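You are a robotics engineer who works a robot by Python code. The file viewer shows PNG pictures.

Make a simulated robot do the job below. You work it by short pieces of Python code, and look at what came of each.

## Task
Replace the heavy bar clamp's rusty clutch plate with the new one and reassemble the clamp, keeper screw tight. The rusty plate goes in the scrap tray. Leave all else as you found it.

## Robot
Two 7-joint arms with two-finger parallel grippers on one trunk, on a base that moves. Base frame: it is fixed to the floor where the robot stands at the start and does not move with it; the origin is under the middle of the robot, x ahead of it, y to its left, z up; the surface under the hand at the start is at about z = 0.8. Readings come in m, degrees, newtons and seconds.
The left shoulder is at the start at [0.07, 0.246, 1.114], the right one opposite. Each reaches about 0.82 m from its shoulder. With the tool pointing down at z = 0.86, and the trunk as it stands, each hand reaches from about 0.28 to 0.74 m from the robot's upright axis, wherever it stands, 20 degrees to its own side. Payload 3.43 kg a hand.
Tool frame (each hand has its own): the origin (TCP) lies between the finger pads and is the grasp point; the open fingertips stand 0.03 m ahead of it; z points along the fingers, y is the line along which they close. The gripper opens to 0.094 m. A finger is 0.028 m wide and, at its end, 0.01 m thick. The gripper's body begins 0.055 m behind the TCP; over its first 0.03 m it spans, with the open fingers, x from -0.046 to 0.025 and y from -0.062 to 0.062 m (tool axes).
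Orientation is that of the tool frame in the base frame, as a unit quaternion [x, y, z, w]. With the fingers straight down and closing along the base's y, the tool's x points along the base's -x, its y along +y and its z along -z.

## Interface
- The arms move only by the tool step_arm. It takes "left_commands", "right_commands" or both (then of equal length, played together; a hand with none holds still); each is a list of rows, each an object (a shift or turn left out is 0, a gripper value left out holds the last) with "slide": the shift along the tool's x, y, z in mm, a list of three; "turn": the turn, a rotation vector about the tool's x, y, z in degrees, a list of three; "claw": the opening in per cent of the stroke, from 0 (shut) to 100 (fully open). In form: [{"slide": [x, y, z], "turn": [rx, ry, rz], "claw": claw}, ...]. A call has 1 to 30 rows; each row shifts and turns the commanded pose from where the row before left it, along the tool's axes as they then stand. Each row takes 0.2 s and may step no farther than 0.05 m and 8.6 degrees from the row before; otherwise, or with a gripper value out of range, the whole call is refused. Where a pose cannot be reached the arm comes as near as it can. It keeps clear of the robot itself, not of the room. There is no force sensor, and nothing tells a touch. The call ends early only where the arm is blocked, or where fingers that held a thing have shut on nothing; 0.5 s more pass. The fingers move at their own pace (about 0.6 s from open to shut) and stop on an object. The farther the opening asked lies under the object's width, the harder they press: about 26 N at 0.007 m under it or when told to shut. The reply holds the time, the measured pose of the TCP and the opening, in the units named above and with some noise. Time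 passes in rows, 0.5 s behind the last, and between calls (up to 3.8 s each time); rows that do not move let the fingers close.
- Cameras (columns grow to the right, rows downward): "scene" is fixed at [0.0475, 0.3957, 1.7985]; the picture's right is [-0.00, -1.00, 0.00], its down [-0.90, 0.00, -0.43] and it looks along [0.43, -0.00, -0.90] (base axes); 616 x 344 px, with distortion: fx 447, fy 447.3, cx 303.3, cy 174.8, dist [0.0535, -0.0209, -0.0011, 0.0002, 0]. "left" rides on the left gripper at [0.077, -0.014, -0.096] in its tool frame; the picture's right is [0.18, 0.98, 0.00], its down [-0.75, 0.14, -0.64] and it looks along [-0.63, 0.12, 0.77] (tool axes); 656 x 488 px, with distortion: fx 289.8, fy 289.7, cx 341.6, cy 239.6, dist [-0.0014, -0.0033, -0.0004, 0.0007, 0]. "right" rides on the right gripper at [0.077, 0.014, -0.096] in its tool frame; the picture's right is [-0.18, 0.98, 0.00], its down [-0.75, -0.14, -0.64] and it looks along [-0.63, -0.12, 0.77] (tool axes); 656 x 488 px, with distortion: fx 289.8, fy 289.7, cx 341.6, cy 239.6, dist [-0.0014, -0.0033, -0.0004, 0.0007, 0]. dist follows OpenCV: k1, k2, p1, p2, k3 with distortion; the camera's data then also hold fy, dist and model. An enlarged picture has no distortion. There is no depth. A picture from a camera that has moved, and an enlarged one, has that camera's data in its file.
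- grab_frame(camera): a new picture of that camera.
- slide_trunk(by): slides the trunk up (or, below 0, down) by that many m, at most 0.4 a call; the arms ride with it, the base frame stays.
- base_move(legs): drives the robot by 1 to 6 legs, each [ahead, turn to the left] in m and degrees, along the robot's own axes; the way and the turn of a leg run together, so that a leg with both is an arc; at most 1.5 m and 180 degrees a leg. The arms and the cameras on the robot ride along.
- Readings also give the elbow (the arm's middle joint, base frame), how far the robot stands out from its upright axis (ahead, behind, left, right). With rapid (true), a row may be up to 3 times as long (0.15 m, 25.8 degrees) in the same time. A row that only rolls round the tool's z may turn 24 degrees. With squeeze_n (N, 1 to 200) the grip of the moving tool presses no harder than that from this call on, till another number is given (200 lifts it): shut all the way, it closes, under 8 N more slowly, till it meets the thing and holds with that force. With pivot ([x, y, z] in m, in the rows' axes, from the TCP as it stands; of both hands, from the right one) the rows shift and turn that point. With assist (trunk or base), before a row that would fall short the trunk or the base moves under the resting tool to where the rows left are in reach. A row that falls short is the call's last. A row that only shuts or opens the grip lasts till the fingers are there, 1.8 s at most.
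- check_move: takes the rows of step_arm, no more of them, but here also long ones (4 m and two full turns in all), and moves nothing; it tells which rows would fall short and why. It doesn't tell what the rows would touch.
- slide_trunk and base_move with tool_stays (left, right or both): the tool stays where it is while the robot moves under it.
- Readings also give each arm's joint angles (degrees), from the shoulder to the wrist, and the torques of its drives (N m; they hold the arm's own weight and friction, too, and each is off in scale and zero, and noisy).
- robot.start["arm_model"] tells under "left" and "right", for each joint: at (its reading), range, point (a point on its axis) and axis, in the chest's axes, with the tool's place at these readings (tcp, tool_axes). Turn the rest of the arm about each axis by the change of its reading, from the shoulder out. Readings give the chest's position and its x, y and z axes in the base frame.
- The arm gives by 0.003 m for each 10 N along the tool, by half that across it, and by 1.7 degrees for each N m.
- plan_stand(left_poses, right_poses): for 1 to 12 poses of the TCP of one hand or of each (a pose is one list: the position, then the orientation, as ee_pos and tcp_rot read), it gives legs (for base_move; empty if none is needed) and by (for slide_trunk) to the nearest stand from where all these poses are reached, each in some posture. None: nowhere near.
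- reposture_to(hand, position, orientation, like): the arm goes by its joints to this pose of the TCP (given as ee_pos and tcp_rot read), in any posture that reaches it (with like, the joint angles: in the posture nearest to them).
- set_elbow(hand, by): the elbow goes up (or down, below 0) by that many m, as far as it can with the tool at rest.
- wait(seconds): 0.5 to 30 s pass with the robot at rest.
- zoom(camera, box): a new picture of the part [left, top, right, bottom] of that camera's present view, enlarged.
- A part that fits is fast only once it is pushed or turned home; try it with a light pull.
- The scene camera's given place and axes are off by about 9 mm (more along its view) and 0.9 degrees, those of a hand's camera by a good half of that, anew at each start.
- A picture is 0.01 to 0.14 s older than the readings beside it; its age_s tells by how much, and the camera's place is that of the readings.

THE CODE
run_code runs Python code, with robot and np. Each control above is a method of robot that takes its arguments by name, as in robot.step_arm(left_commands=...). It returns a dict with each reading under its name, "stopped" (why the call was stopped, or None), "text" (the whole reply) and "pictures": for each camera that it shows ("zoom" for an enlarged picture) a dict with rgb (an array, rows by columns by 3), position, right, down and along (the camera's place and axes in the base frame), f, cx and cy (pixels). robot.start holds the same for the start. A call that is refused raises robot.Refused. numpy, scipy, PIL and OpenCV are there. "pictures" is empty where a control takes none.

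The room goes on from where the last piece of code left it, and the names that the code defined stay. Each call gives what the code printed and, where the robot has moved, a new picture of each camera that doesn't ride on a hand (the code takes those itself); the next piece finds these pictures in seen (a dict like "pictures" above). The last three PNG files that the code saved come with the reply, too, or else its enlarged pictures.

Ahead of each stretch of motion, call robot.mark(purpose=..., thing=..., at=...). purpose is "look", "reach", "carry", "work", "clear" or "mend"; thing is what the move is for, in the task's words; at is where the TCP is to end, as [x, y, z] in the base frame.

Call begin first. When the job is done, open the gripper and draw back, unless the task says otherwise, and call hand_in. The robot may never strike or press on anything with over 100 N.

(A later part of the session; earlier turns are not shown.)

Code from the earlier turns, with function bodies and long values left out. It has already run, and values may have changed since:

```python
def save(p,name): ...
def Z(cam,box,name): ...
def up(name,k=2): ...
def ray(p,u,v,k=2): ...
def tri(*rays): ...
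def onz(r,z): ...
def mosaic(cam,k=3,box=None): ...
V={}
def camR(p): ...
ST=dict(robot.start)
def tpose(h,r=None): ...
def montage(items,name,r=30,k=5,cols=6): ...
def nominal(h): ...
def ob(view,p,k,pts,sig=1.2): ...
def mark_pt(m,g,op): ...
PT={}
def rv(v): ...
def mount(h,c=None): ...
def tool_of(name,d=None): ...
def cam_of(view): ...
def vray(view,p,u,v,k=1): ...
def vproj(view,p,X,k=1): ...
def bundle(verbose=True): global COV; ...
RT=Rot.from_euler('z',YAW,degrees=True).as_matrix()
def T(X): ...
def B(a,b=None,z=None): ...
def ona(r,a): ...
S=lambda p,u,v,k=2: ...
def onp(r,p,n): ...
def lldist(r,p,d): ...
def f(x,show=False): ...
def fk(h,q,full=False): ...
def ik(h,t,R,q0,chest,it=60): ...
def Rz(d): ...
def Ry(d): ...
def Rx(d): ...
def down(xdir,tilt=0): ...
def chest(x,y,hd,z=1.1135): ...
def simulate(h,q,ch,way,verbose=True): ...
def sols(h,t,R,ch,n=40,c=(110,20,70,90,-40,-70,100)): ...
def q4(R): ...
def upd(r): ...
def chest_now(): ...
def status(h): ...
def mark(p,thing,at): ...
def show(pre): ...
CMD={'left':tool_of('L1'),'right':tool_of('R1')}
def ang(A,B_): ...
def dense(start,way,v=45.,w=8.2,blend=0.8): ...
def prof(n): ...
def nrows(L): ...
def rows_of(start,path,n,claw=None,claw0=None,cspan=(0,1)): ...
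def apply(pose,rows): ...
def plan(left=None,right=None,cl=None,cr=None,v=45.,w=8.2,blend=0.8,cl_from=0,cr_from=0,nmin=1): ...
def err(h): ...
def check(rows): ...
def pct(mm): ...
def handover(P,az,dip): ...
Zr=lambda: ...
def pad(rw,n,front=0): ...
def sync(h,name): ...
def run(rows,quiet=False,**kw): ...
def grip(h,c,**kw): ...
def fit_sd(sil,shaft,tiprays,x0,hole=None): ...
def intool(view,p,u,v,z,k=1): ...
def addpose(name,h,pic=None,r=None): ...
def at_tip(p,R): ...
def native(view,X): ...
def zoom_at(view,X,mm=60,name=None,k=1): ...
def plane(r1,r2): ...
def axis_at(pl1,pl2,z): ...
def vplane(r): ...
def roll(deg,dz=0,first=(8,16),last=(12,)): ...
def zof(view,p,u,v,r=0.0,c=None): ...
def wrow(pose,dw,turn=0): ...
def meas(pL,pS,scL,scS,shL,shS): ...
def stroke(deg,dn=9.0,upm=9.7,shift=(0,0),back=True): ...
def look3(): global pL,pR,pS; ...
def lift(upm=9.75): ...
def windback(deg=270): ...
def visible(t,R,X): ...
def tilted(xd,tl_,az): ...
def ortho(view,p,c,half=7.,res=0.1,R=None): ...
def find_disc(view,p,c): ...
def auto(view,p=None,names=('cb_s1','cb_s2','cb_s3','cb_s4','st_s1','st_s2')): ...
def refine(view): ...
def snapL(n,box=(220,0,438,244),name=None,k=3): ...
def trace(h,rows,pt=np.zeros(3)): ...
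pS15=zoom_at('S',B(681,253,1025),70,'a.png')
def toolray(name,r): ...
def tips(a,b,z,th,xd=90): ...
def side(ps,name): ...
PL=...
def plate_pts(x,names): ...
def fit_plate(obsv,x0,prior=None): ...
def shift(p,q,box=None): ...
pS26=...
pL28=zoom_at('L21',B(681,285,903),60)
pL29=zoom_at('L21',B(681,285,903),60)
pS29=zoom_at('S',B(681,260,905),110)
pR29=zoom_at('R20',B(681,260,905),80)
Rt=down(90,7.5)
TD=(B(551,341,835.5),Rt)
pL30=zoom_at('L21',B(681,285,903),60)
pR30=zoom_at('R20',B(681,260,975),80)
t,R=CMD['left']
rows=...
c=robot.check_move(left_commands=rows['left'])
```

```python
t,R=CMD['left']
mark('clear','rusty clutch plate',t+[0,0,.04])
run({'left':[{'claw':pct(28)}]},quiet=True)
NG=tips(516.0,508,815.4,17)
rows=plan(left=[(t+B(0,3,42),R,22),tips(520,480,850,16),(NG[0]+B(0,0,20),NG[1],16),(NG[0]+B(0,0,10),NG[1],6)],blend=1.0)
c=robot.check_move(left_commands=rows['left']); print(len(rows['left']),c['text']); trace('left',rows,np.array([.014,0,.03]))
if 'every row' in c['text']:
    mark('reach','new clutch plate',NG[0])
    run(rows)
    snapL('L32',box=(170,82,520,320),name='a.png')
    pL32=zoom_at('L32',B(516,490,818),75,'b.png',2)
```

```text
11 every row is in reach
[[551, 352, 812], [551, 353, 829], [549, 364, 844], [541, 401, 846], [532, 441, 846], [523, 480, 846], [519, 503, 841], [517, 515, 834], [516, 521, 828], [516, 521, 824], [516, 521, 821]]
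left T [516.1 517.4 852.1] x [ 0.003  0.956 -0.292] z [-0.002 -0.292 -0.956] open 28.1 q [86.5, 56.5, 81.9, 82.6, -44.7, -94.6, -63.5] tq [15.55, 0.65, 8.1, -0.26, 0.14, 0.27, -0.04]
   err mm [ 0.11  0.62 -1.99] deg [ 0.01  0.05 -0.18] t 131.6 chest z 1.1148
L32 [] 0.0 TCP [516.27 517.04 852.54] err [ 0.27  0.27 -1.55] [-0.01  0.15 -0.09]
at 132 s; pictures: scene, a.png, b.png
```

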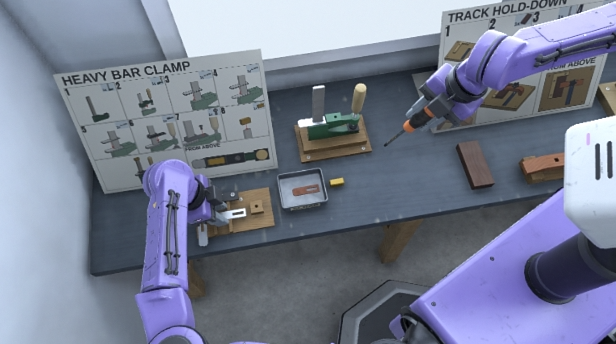

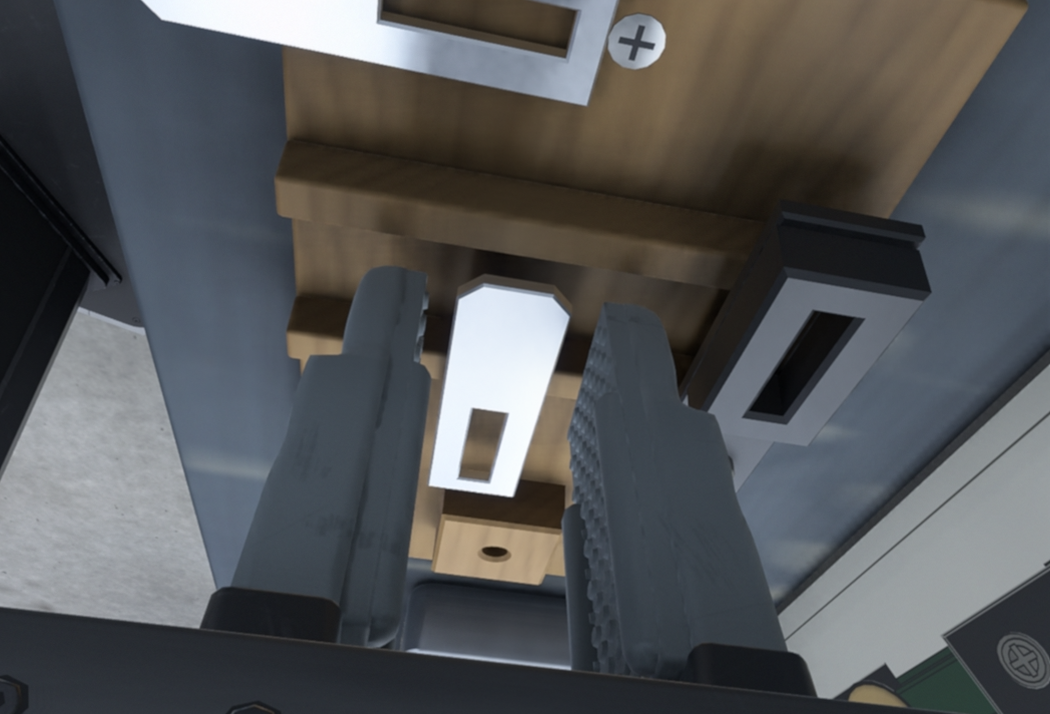

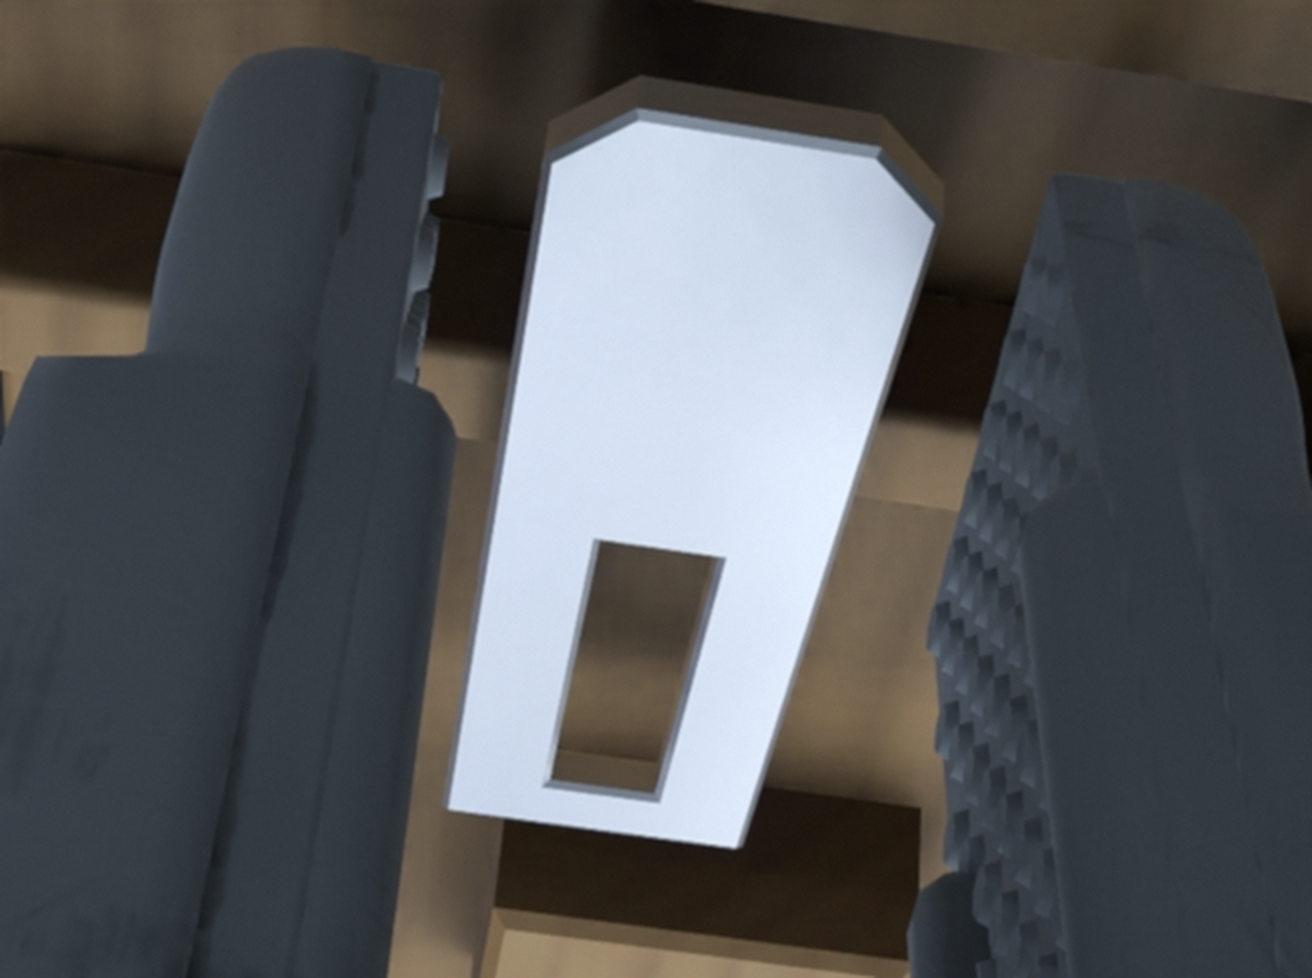

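```python
ob('L32',V['L32'],1,{'st_s1':(637,42),'hole':(494,554),'st_fl':(1027,9)},2); print(refine('L32'),T(tool_of('L32')[0]))
d32={'ten':(639,122),'tef':(875,159),'tnl':(552,164),'tfl':(934,224),'tnr':(449,809),'tfr':(738,849),'snl':(593,540),'sfl':(727,558),'snr':(542,787),'sfr':(660,803),'ben':(642,76),'bef':(882,116),'bfl':(944,184),'bnl':(549,122)}
for n,uv in list(d32.items())[:10]: print(n,T(onz(vray('L32',pL32,*uv,2),0.8187))[:2].round(2),end=' ')
print(); print([T(onz(vray('L32',pL32,*uv,2),0.8183))[:2].round(2) for uv in [(551,780),(656,794)]])
PL.update(ten=(64.6,-5.83,0),tef=(64.6,5.83,0),tnl=(60.83,-9.6,0),tfl=(60.83,9.6,0),tnr=(0.4,-9.6,0),tfr=(0.4,9.6,0),ben=(65,-6,-2.6),bef=(65,6,-2.6),bfl=(61,10,-2.6),bnl=(61,-10,-2.6))
x=fit_plate([('L32',pL32,2,d32)],[516,473,818.7,0,0,0])
print((vproj('L32',pL32,plate_pts(x,list(d32)),2)-np.array(list(d32.values()))).round(1).tolist())
print('rail2 inner edge',T(onz(vray('L32',pL32,1000,50,2),.8152)),'rail1',T(onz(vray('L32',pL32,930,416,2),.8152)))
```

```text
3.4 [515.761  517.5215 852.4421]
ten [510.51 519.6 ] tef [522.19 519.64] tnl [506.68 515.84] tfl [525.98 515.86] tnr [506.72 455.1 ] tfr [526.15 454.92] snl [512.44 486.17] sfl [520.28 486.29] snr [512.45 459.28] sfr [520.24 459.27] 
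[array([512.97, 459.64]), array([519.89, 459.66])]
plate [516.28 474.13 819.48   0.02  -0.04   0.03] +- [0.06 0.42 0.31 0.17 0.3  0.07] rms 0.54
[[-0.5, -0.8], [0.8, 0.1], [0.0, -0.2], [0.8, 0.3], [-0.2, 0.7], [-1.1, -0.8], [2.9, -1.1], [-2.2, -0.5], [2.2, 0.7], [-1.3, 0.2], [-2.0, 0.4], [0.4, -0.4], [0.3, 1.2], [0.0, 0.2]]
rail2 inner edge [527.2246 524.6731 815.2   ] rail1 [529.826  497.2873 815.2   ]
at 132 s; pictures: none, as the robot has not moved
```

```python
PL.update(sfl=(31.6,3.9,0),snl=(31.6,-3.9,0),sfr=(4.6,3.9,0),snr=(4.6,-3.9,0))
def plate_pts(x,names):
    P=np.array([[PL[n][1],PL[n][0]-18.1,PL[n][2]] for n in names]); return B(x[:3])+(P@rv(np.radians(x[3:])).T)@RT.T/1e3
t,R=CMD['left']
rows=plan(left=[(t+B(0.5,-0.6,-8.8),R,4)],cl=pct(24)); rows['left']+=[{'claw':0}]
run(rows)
snapL('L33',box=(220,82,438,244)); pL33=zoom_at('L32',B(516,483,818),80)
t,R=CMD['left']
mark('carry','new clutch plate',B(681,298,1062))
run(plan(left=[(t+B(0,0,22),R,10)]))
pL34=zoom_at('L32',B(516,483,818),80,'b.png',2); addpose('L34','left',pL34); side([pL33,pL34],'a.png')
```

```text
left T [517.6 516.6 843.4] x [ 0.002  0.955 -0.297] z [ 0.005 -0.297 -0.955] open 19.0 q [85.7, 56.1, 81.6, 82.1, -45.5, -92.9, -64.7] tq [16.65, 0.27, 8.17, -0.05, 0.3, 0.1, 0.02]
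   err mm [ 1.08  0.41 -1.89] deg [-0.28 -0.31 -0.04] t 133.4 chest z 1.1148
L33 [] 0.0 TCP [517.54 516.21 843.77] err [ 1.04  0.04 -1.52] [-0.17 -0.26 -0.03]
left T [518.4 517.6 864.3] x [ 0.003  0.956 -0.294] z [ 0.002 -0.294 -0.956] open 19.0 q [88.4, 56.6, 81.4, 82.7, -43.3, -95.7, -62.9] tq [16.76, 0.07, 8.45, -0.12, 0.28, 0.11, -0.01]
   err mm [ 1.91  1.47 -2.99] deg [-0.1  -0.18 -0.15] t 134.5 chest z 1.1148
at 135 s; pictures: scene, b.png, a.png
```

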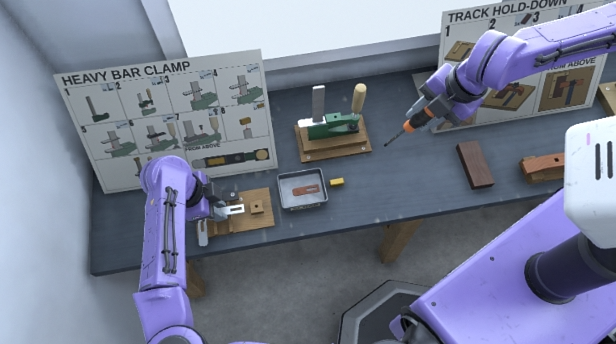

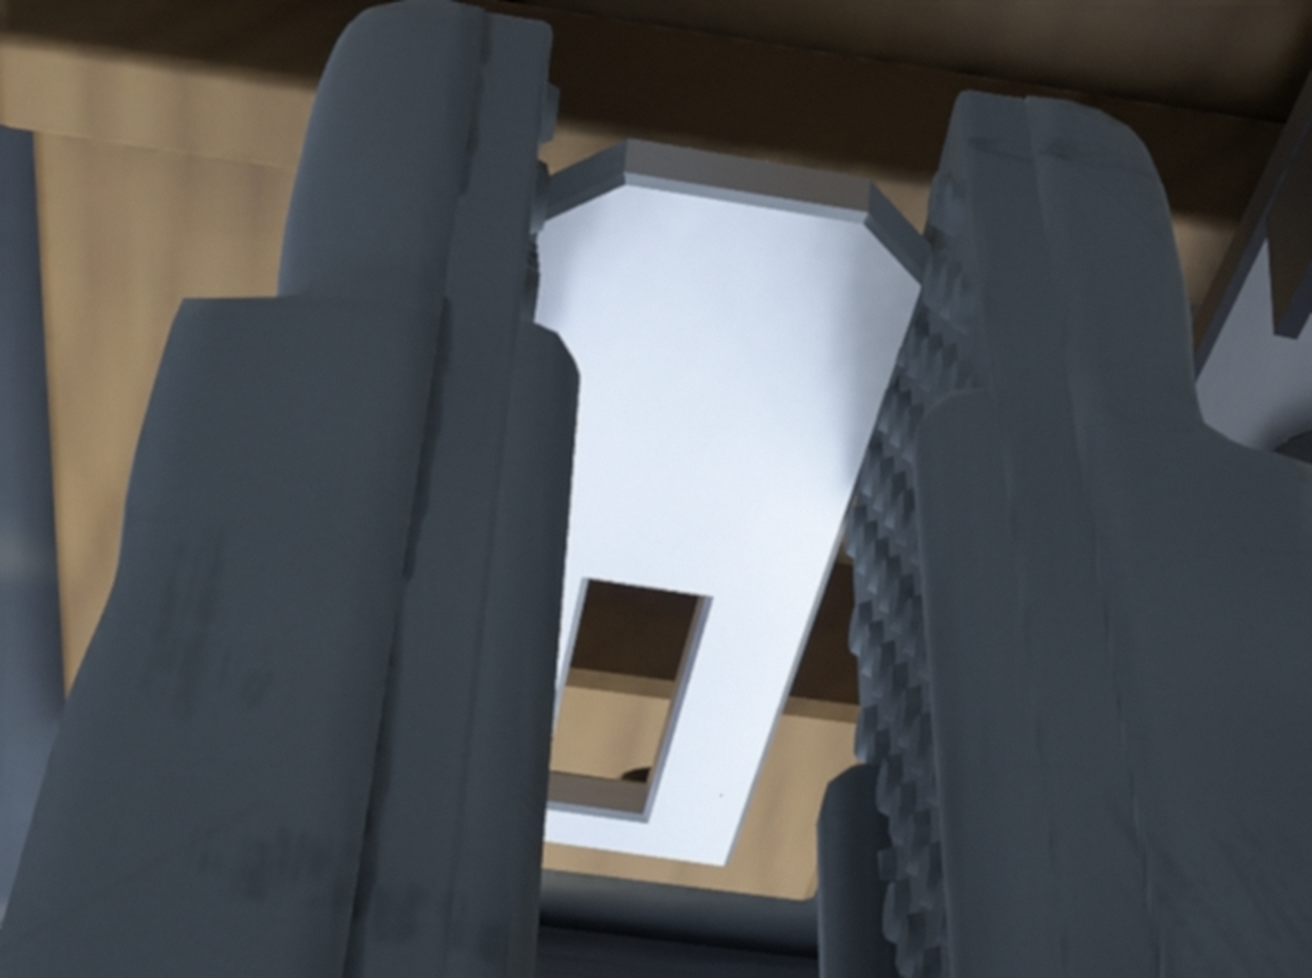

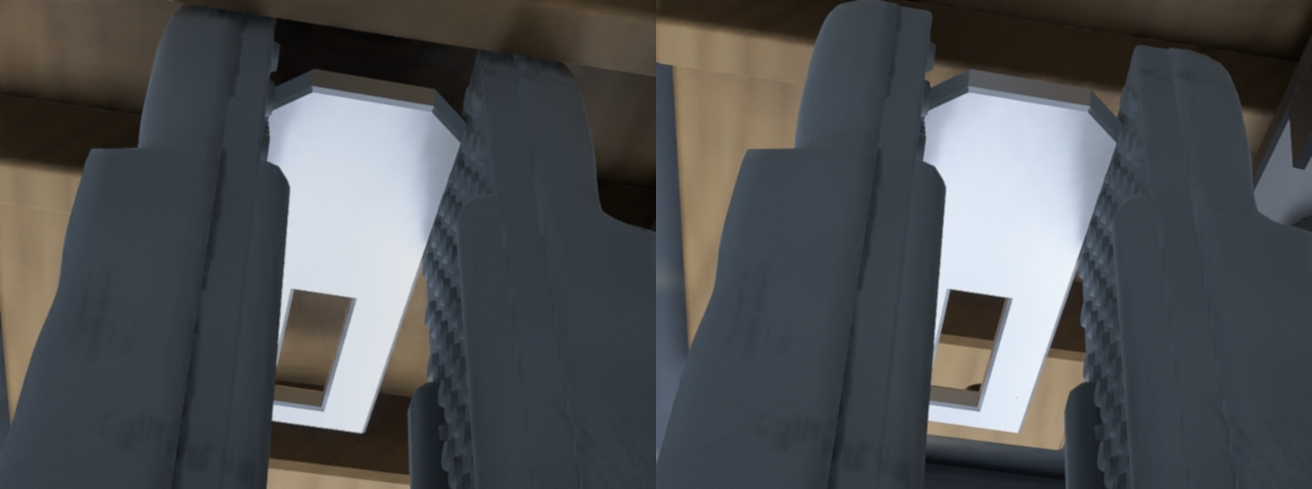

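```python
d34={'ten':(625,185),'tef':(864,223),'tfl':(921,287),'tfr':(724,865),'snl':(581,578),'sfl':(714,596),'sfr':(648,822),'ben':(628,139),'bef':(870,179)}
x=fit_plate([('L34',pL34,2,d34)],[517,473,840,0,0,0])
def inhand(view,x): t_,R_=tool_of(view); return R_.T@(B(x[:3])-t_),R_.T@RT@rv(np.radians(x[3:]))
IH=inhand('L34',x); t_,R_=tool_of('L33'); print(IH[0]*1e3,R_.T@(B(516.3,472.8,818.7)-t_)*1e3)
IHp=(IH[0]+R_.T@(B(516.3,472.8,818.7)-t_))/2; IHp[1]=IH[0][1]
BAR=np.mean([PT['bar_'+n] for n in ('fl','fr','nr','nl')],0); print(T(BAR))
R17=down(90,17.2)
def slot_at(p,R,ih): return (p-R@ih,R)
HV=slot_at(BAR+B(-0.6,0,3+4+1.5),R17,IHp)
t,R=CMD['left']
rows=plan(left=[(t+B(15,-40,70),R),(HV[0]+B(-35,35,15),R17),(HV[0]+B(0,3,6),R17,18),HV+(3.5,)],blend=1.2)
c=robot.check_move(left_commands=rows['left']); print(len(rows['left']),c['text']); trace('left',rows,IHp)
def look_top(n):
    snapL('L'+n,box=(220,0,438,162)); pl=zoom_at('L32',B(516,483,818),80,'a.png',2)
    V['R'+n]=mosaic('right',box=(110,0,328,162)); addpose('R'+n,'right',V['R'+n]); auto('R'+n); refine('R'+n)
    pr=zoom_at('R'+n,BAR+B(0,8,3),60); ps=zoom_at('S',BAR+B(0,8,3),90); side([pr,ps],'b.png'); return pl,pr,ps
if 'every row' in c['text']:
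    run(rows)
    pL35,pR35,pS35=look_top('35')
```

```text
plate [518.09 474.42 841.83   0.31  -0.49  -0.36] +- [0.09 0.62 0.41 0.24 0.46 0.09] rms 0.4
[-33.8605  -0.2497  34.7403] [-34.0787  -1.3385  36.761 ]
[ 681.2373  253.9752 1029.6431]
14 every row is in reach
[[519, 465, 857], [526, 449, 886], [538, 426, 918], [557, 401, 945], [578, 374, 970], [599, 348, 996], [619, 322, 1021], [639, 297, 1044], [654, 281, 1051], [667, 270, 1048], [677, 260, 1045], [681, 256, 1042], [681, 255, 1039], [681, 254, 1038]]
left T [ 682.3  295.2 1061.4] x [ 0.003  0.955 -0.295] z [ 0.001 -0.295 -0.955] open 19.0 q [106.0, 12.0, 84.1, 52.6, -22.6, -112.9, -35.7] tq [19.43, 1.61, 6.48, -1.21, 0.11, 0.34, -0.02]
   err mm [ 1.36 -1.79 -0.85] deg [ 0.03 -0.09 -0.16] t 137.7 chest z 1.1145
L35 ['cb_s1', 'cb_s2', 'cb_s3', 'cb_s4'] 1.8 TCP [ 682.    296.16 1060.46] err [ 1.12 -0.83 -1.79] [ 0.1  -0.13 -0.05]
at 138 s; pictures: scene, a.png, b.png
```

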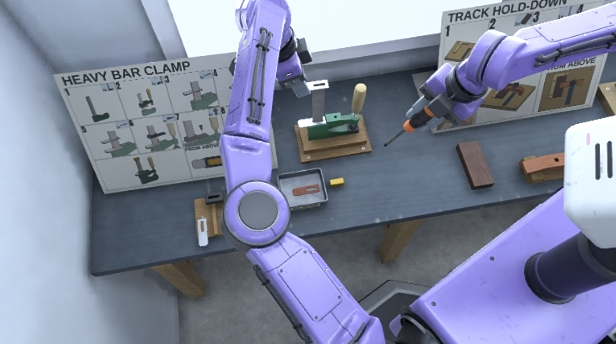

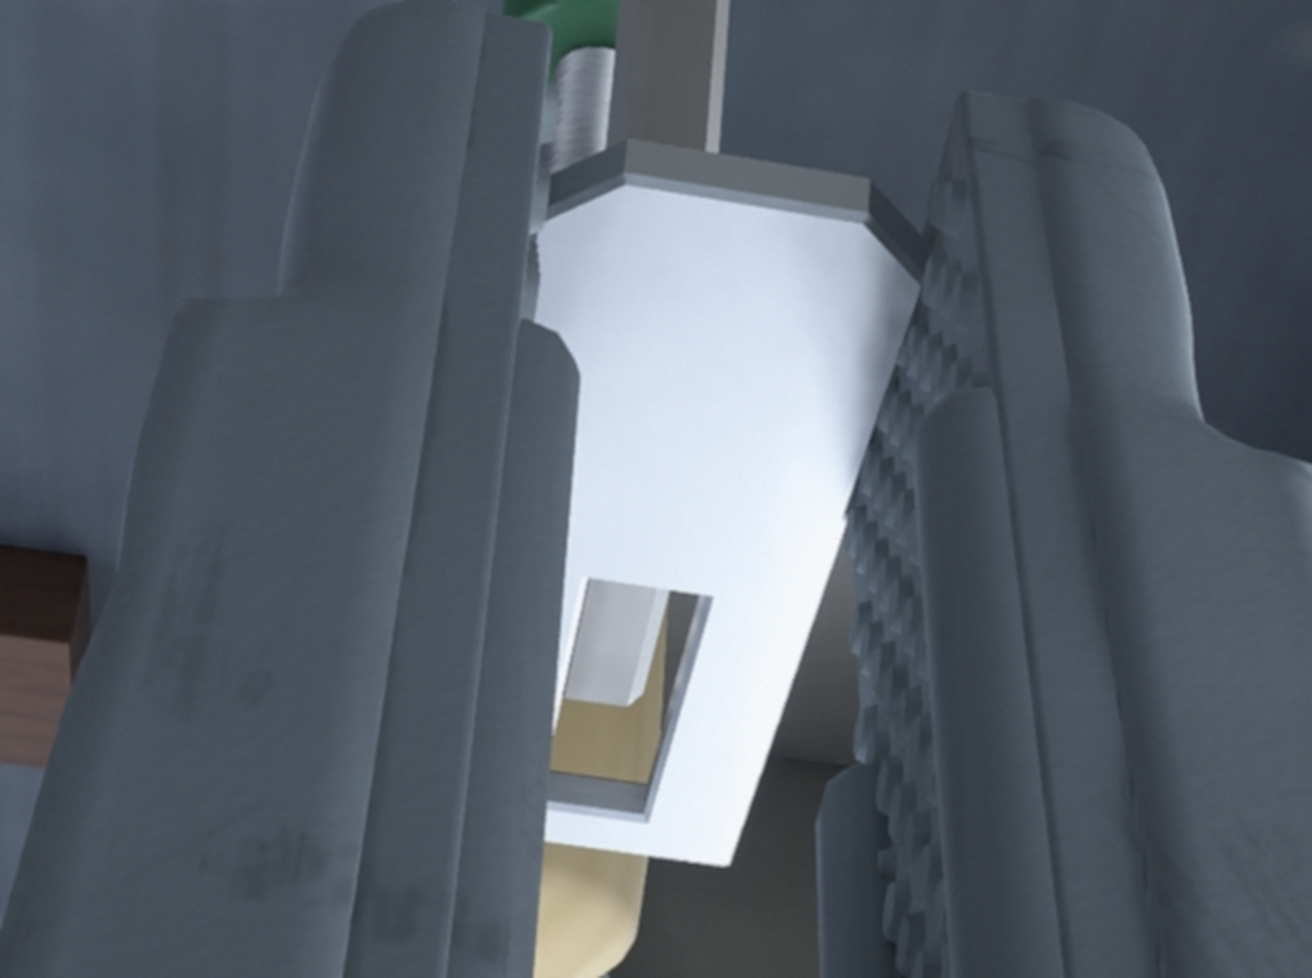

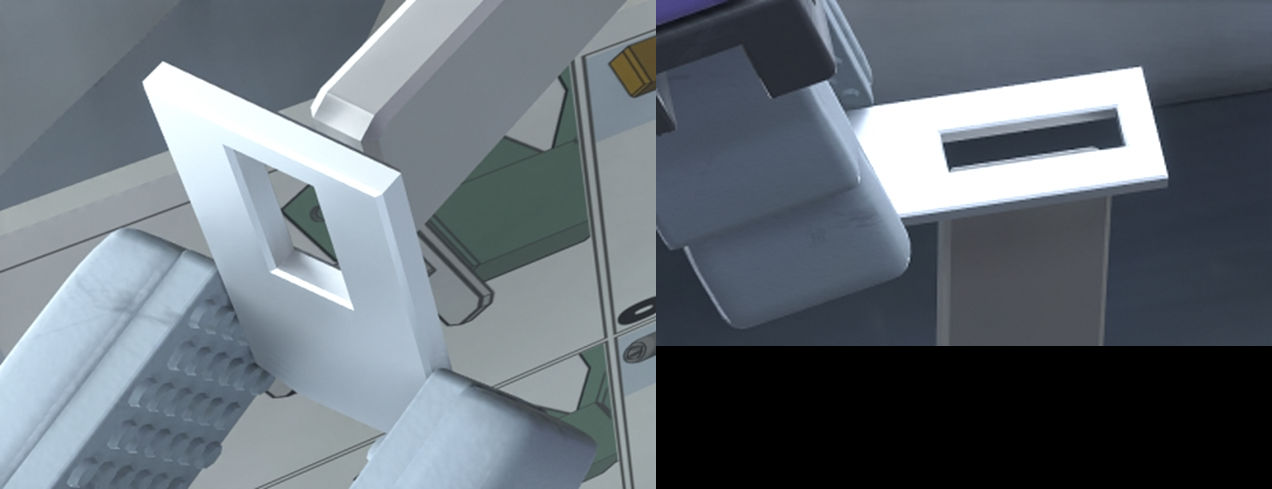

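```python
ob('L35',pL35,2,{'bar_fr':(627,706)},2); ob('R35',pR35,1,{'bar_fr':(310,114),'bar_nr':(362,140)},1.5); print(refine('L35'),refine('R35'),T(tool_of('L35')[0]))
print(vproj('L35',pL35,PT['bar_fr'],2),vproj('R35',pR35,PT['bar_fr']),vproj('S',pS35,PT['bar_fr'])+[656,0])
oS=('S',pS35,1,{'sfl':(938-656,130),'sfr':(1119-656,105),'snr':(1127-656,146),'snl':(947-656,173),'tfr':(1143-656,67),'tnr':(1167-656,176)})
oR=('R35',pR35,1,{'sfr':(222,144),'snr':(314,185),'sfl':(269,274),'snl':(354,311),'tfr':(144,84),'tnr':(377,198)})
x=fit_plate([oS,oR],[681,254,1036,0,0,0]); x=fit_plate([('L35',pL35,2,d34),oS,oR],x); print(x[:3]-T(BAR)); IH=inhand('L35',x); print(IH[0]*1e3)
# the bar's axis lower down, from the scene and right views
for v_ in (60,180): print(T(ona(S(pS26,272 if v_==180 else 272.5,v_,1),682.6)).round(2),T(ona(S(pS26,414.5 if v_==180 else 420,v_,1),679.4)).round(2))
print(T(ona(S(pS15,203.5,300,1),682.6)).round(2),T(ona(S(pS15,390.5,300,1),679.4)).round(2))
```

```text
4.4 4.2 [ 682.0493  296.1431 1059.8392]
[627.5048 703.8345] [311.4115 116.0743] [1091.5105  147.5684]
plate [ 681.42  252.46 1036.64    0.55   -0.62   -0.22] +- [0.04 0.06 0.04 0.15 0.28 0.13] rms 1.61
plate [ 681.67  252.78 1036.35   -0.19   -0.37   -0.58] +- [0.03 0.05 0.03 0.08 0.23 0.05] rms 2.01
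[ 0.4352 -1.1947  6.702 ]
[-34.5105  -0.3878  35.2323]
[682.6  266.23 939.3 ] [679.4  241.1  937.11]
[682.6  265.99 901.56] [679.4  240.91 899.3 ]
[682.6  266.54 996.84] [679.4  241.26 994.75]
at 138 s; pictures: none, as the robot has not moved
```

```python
IHp=IH[0]
def nudge(pose,dw,ih,rot=(0,0,0)):
    t,R=pose; R2=rv(RT@np.radians(rot))@R; return (t+R@ih+B(*dw)-R2@ih,R2)
p1=nudge(CMD['left'],(-0.35,1.3,-2),IHp,(0,0,0.3)); p2=nudge(p1,(0,0,-12),IHp)
run(plan(left=[p1+(1.8,),p2+(3.0,)],blend=0.4))
def look_slot(z):
    pl=zoom_at('L32',B(516,483,818),80); pr=zoom_at('R35',B(681,260,z),70); ps=zoom_at('S',B(681,260,z),90,'b.png'); side([pl,pr],'a.png'); return pl,pr,ps
pL36,pR36,pS36=look_slot(1022)
```

```text
left T [ 680.   297.6 1047.3] x [-0.004  0.953 -0.302] z [ 0.003 -0.302 -0.953] open 19.0 q [105.0, 13.1, 83.6, 54.1, -23.7, -110.7, -36.7] tq [19.3, 1.76, 6.07, -2.45, -0.3, -0.04, -0.05]
   err mm [-0.33 -0.69 -0.95] deg [-0.38 -0.07 -0.05] t 139.4 chest z 1.1146
at 139 s; pictures: scene, b.png, a.png
```

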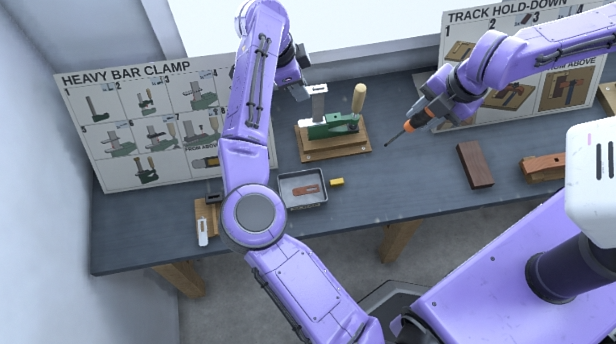

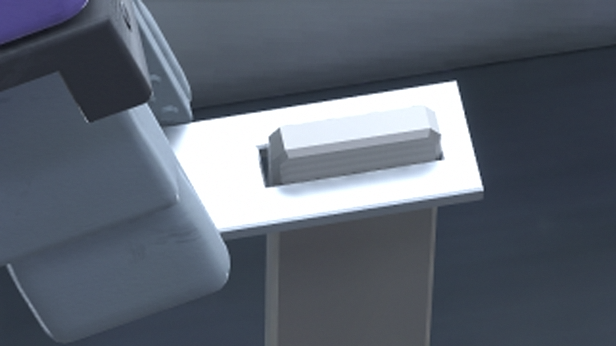

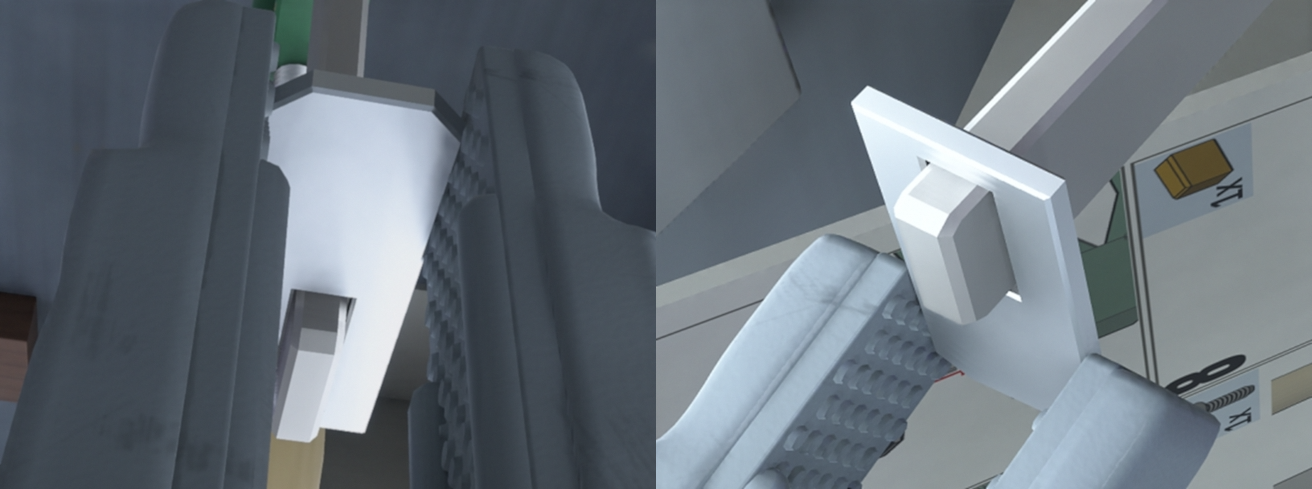

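```python
p1=nudge(CMD['left'],(0,-0.6,-58),IHp)
mark('carry','new clutch plate',p1[0]-[0,0,.06])
run(plan(left=[p1+(13,)]))
pL37,pR37,pS37=look_slot(965)
```

```text
left T [681.  298.  990.8] x [-0.005  0.954 -0.3  ] z [ 0.003 -0.3   -0.954] open 19.0 q [99.4, 15.0, 83.6, 58.4, -31.2, -103.6, -39.4] tq [19.45, 1.16, 7.0, -0.67, 0.14, 0.4, -0.03]
   err mm [0.68 0.32 0.55] deg [-0.23 -0.08  0.04] t 141.2 chest z 1.1147
at 141 s; pictures: scene, b.png, a.png
```

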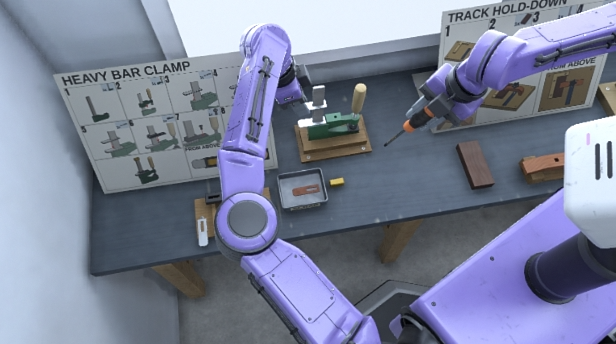

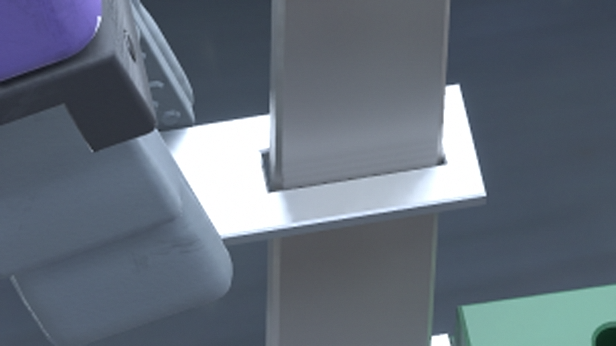

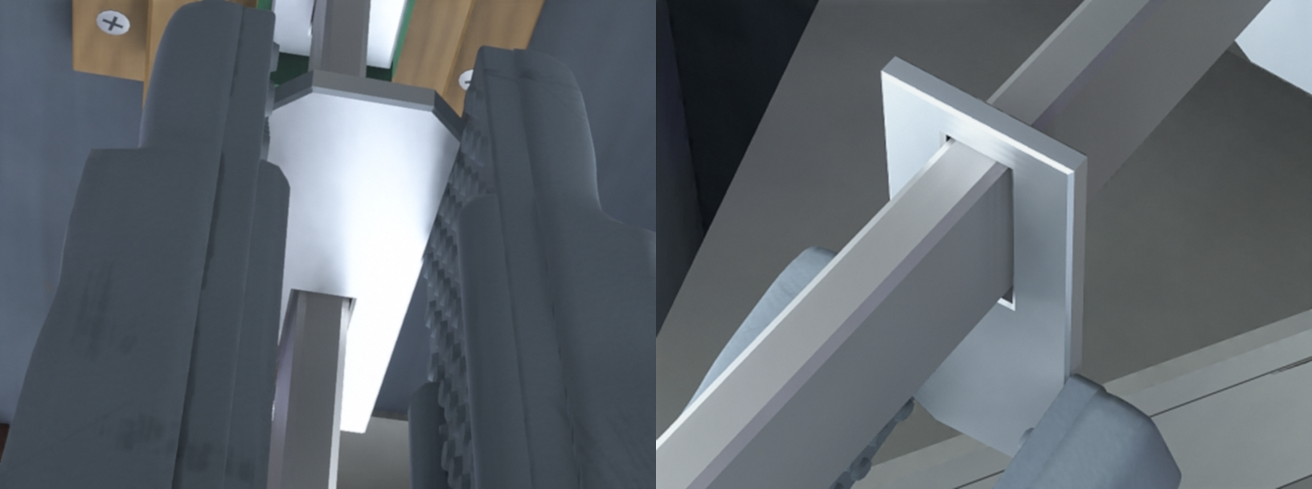

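```python
p1=nudge(CMD['left'],(-0.2,-0.4,-53),IHp); p2=nudge(p1,(0,0,-6.3),IHp)
run(plan(left=[p1+(13,),p2+(3.5,)],blend=0.6))
snapL('L38',box=(220,0,500,244))
pL38,pR38,pS38=look_slot(905)
```

```text
left T [681.5 297.6 929.5] x [-0.005  0.954 -0.3  ] z [ 0.003 -0.3   -0.954] open 19.0 q [94.8, 15.4, 80.8, 59.6, -36.3, -95.9, -44.1] tq [19.91, 0.39, 7.1, -0.91, 0.08, 0.32, -0.02]
   err mm [ 1.4   0.3  -1.45] deg [-0.23 -0.08  0.04] t 143.1 chest z 1.1147
L38 ['cb_s2', 'cb_s3'] 1.2 TCP [680.73 297.47 929.72] err [ 0.62  0.18 -1.23] [-0.19 -0.07  0.07]
at 143 s; pictures: scene, b.png, a.png
```

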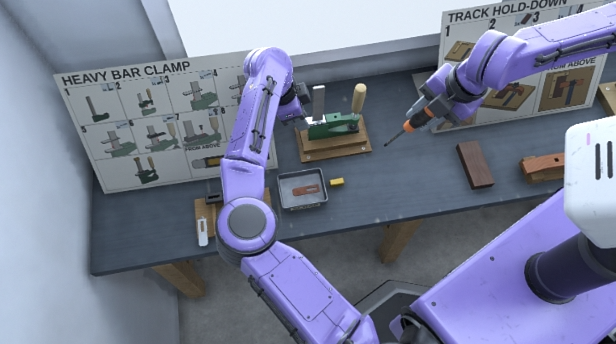

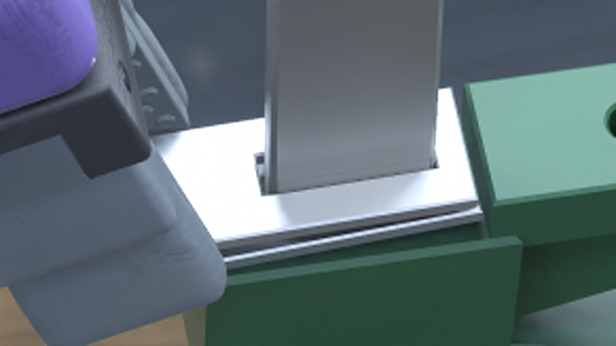

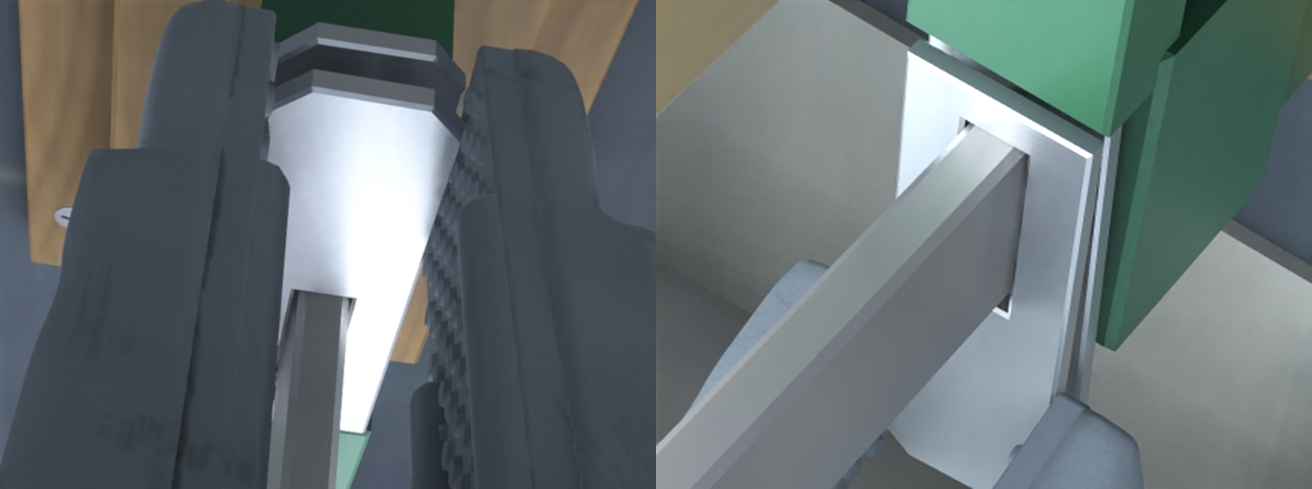

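```python
mark('clear','new clutch plate',CMD['left'][0]+B(0,20,25))
run({'left':[dict(wrow(CMD['left'],[0,-0.3,0]),claw=pct(28))]},quiet=True)
pL39,pR39,pS39=look_slot(903); print(ST['left_opening'])
pS39b=zoom_at('S',B(490,560,809),170,'c.png')
```

```text
0.028
at 144 s; pictures: scene, b.png, a.png, c.png
```

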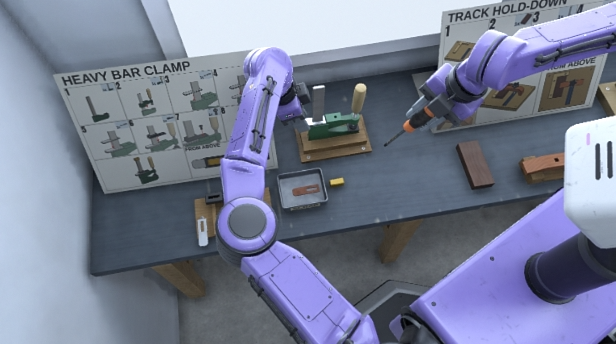

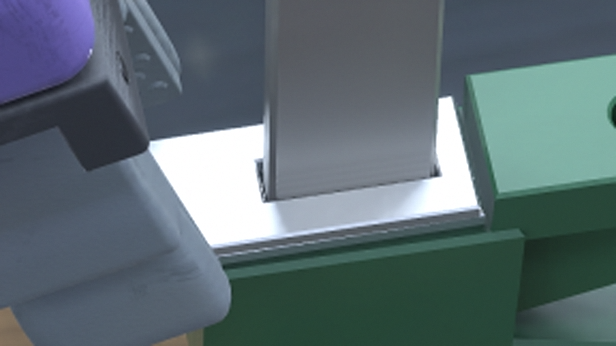

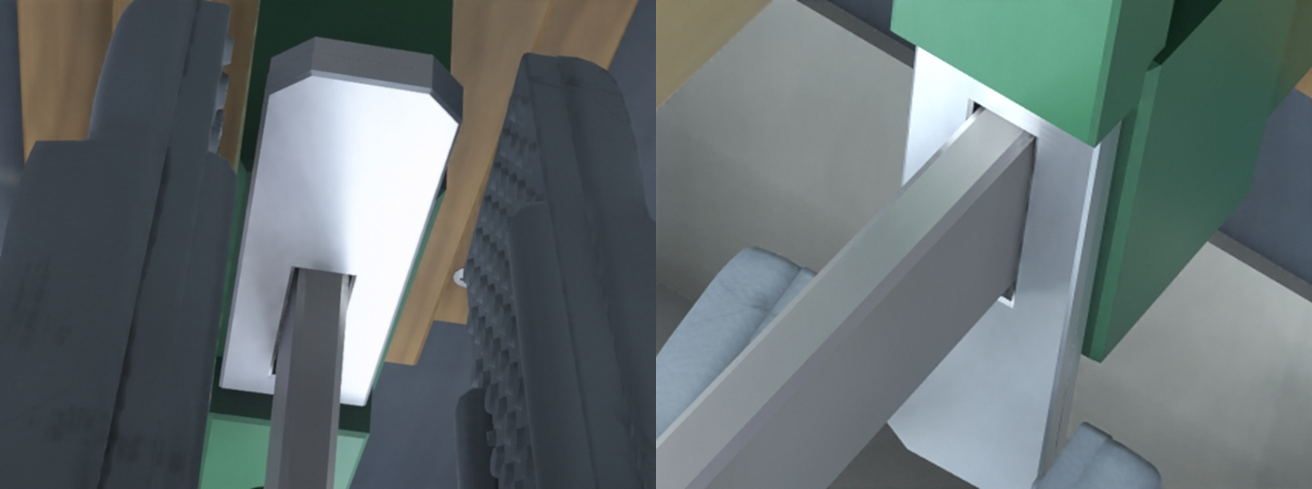

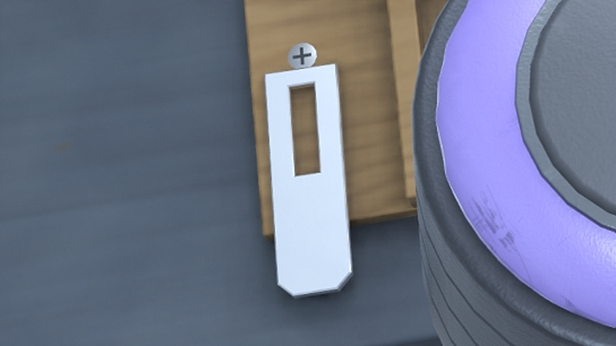

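```python
cs={n:T(onz(S(pS39b,*uv,1),.809)) for n,uv in {'fl':(265,74),'fr':(336,64),'nl':(277,283),'nr':(353,272),'el':(293,295),'er':(338,288)}.items()}; print({k:v[:2].round(1) for k,v in cs.items()})
ax=(cs['nl']+cs['nr']-cs['fl']-cs['fr']); yaw=np.degrees(np.arctan2(ax[1],ax[0]))%360; e=(cs['el']+cs['er'])/2; print(yaw,e)
TG=tips(e[0]+6.8,(cs['nl'][1]+cs['nr'][1])/2,804.7+0.5,13,yaw)
t,R=CMD['left']
rows=plan(left=[(t+B(0,16,18),R,14),tips(620,385,925,15,110),(TG[0]+B(0,-8,45),down(yaw-3,13),35),(TG[0]+B(0,0,18),TG[1],16),(TG[0]+B(0,0,9),TG[1],5)],blend=1.0)
c=robot.check_move(left_commands=rows['left']); print(len(rows['left']),c['text']); trace('left',rows,np.array([0,0,.03]))
if 'every row' in c['text']:
    mark('reach','top clutch plate',TG[0])
    run(rows)
    snapL('L40',box=(110,82,546,320))
    pL40=zoom_at('L32',B(516,486,818),80,'a.png',2)
```

```text
{'fl': array([521.2, 568.7]), 'fr': array([520.6, 549. ]), 'nl': array([460.6, 570. ]), 'nr': array([460. , 549.5]), 'el': array([456.5, 566. ]), 'er': array([456.2, 553.9])}
179.1353050227798 [456.3661 559.9431 809.    ]
18 every row is in reach
[[680, 292, 906], [680, 299, 914], [670, 318, 921], [646, 349, 923], [623, 380, 924], [604, 402, 917], [585, 422, 908], [567, 442, 899], [548, 462, 890], [530, 482, 881], [511, 501, 872], [492, 521, 864], [473, 541, 855], [463, 553, 843], [463, 558, 828], [463, 560, 820], [463, 560, 816], [463, 560, 814]]
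left T [457.5 560.1 840.5] x [-0.973  0.016 -0.231] z [ 0.231 -0.011 -0.973] open 28.0 q [102.1, 75.1, 62.2, 105.3, -72.2, -70.9, 23.9] tq [11.63, -1.26, 8.21, 0.46, -0.12, 0.38, 0.03]
   err mm [ 1.04  0.29 -2.93] deg [-0.42 -0.33 -0.17] t 147.8 chest z 1.1143
L40 ['st_s2'] 0.1 TCP [458.07 560.07 841.28] err [ 1.65  0.22 -2.15] [-0.42 -0.32 -0.13]
at 148 s; pictures: scene, a.png
```

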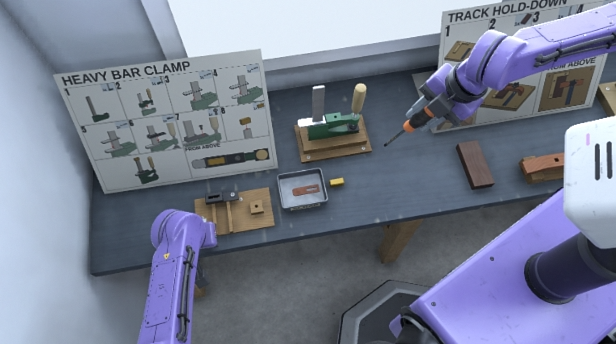

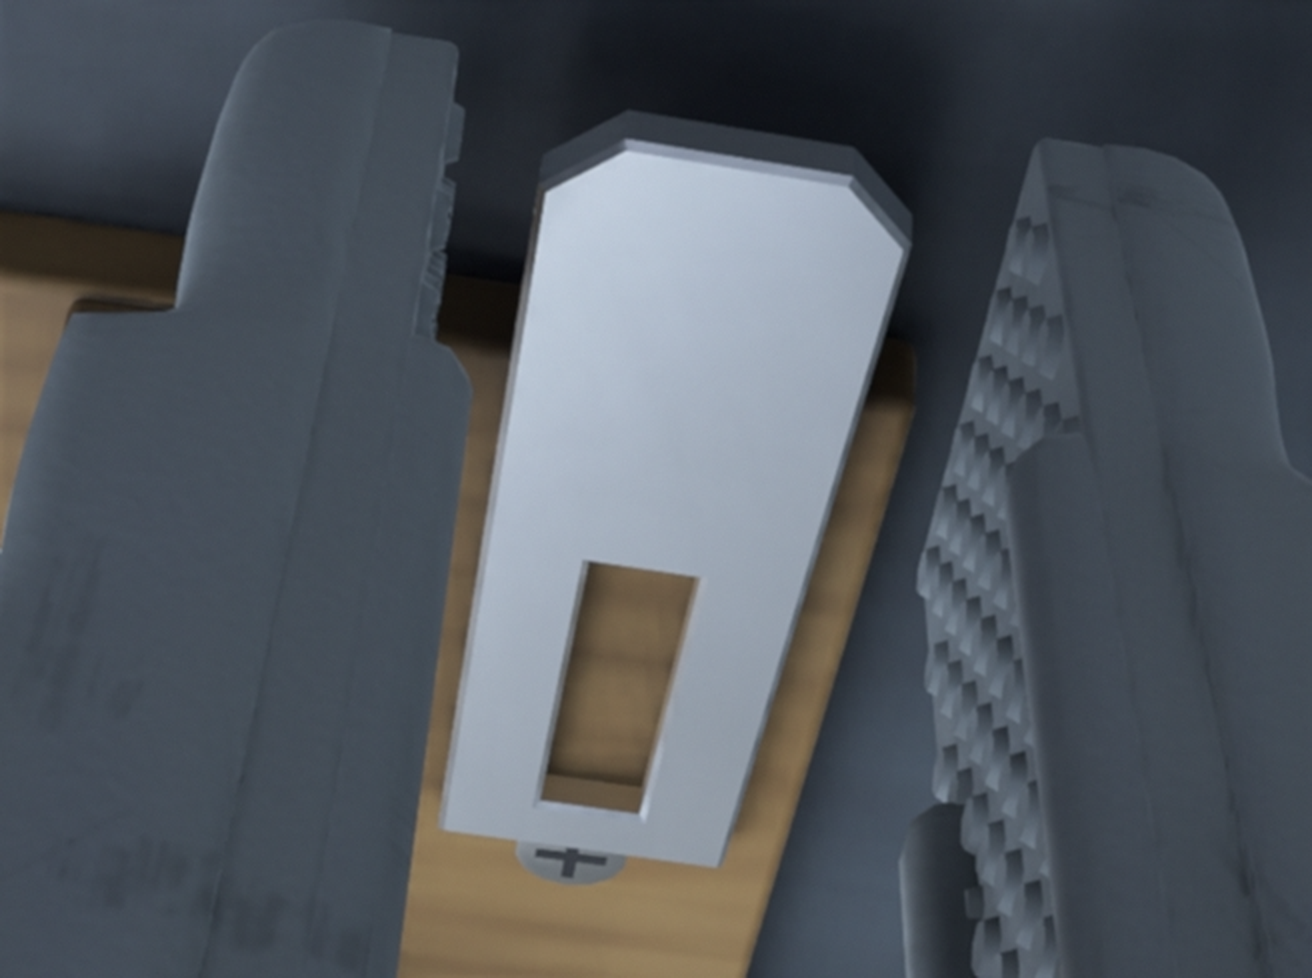

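```python
d40={'ten':(625,151),'tef':(848,186),'tnl':(545,194),'tfl':(903,250),'tnr':(444,829),'tfr':(718,868),'snl':(583,560),'sfl':(708,578),'snr':(534,807),'sfr':(646,821),'ben':(629,109),'bef':(854,146),'bfl':(913,216),'bnl':(542,156)}
x=fit_plate([('L40',pL40,2,d40)],[503,559,809,0,0,89])
x=fit_plate([('L40',pL40,2,d40)],np.array([503,559,809.3,0,0,89.]),np.array([99,99,.3,.3,.3,99]))
t_,R_=tool_of('L40'); print(T(plate_pts(x,['tnl','tfl'])).mean(0),T(t_+R_[:,2]*.03),np.degrees(np.arctan2(*T(R_[:,0])[1::-1])))
```

```text
plate [502.9  559.22 809.47   0.11   0.07  88.97] +- [0.43 0.05 0.34 0.3  0.31 0.08] rms 0.47
plate [503.05 559.23 809.36   0.05   0.03  88.97] +- [0.26 0.05 0.21 0.19 0.2  0.07] rms 0.43
[460.3273 560.0015 809.3982] [464.9799 559.7395 812.0898] 179.10628388677753
at 148 s; pictures: none, as the robot has not moved
```

```python
x40=x.copy(); t,R=CMD['left']
rows=plan(left=[(t+B(-1.4,0.2,-7.0),R,3.5)],cl=pct(24)); rows['left']+=[{'claw':0}]
run(rows)
snapL('L41',box=(110,162,328,324)); pL41=zoom_at('L32',B(516,486,818),80)
t_,R_=tool_of('L41'); IHp=R_.T@(B(x40[:3])-t_); IHp[1]=0; print(IHp*1e3)
t,R=CMD['left']
mark('carry','top clutch plate',B(681,300,1062))
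run(plan(left=[(t+B(0,0,18),R,10)]))
pL42=zoom_at('L32',B(516,486,818),80); addpose('L42','left',pL42); side([pL41,pL42],'a.png')
```

```text
left T [455.2 561.7 832.7] x [-0.973  0.016 -0.231] z [ 0.231 -0.011 -0.973] open 19.3 q [101.4, 75.1, 61.7, 105.1, -73.1, -69.6, 23.3] tq [11.65, -1.16, 8.42, 0.1, -0.02, 0.24, -0.01]
   err mm [ 0.21  1.66 -3.73] deg [-0.42 -0.33 -0.17] t 149.4 chest z 1.1143
L41 ['st_s2'] 2.1 TCP [455.97 561.11 833.52] err [ 0.95  1.05 -2.91] [-0.5  -0.28 -0.1 ]
[-40.2855   0.      34.3523]
left T [456.5 559.9 851. ] x [-0.973  0.014 -0.231] z [ 0.231 -0.011 -0.973] open 19.3 q [103.7, 75.8, 62.2, 106.1, -71.0, -72.8, 24.4] tq [12.21, -2.76, 8.38, 0.15, 0.07, 0.2, 0.02]
   err mm [ 1.48 -0.13 -3.43] deg [-0.43 -0.33 -0.06] t 150.3 chest z 1.1142
at 150 s; pictures: scene, a.png
```

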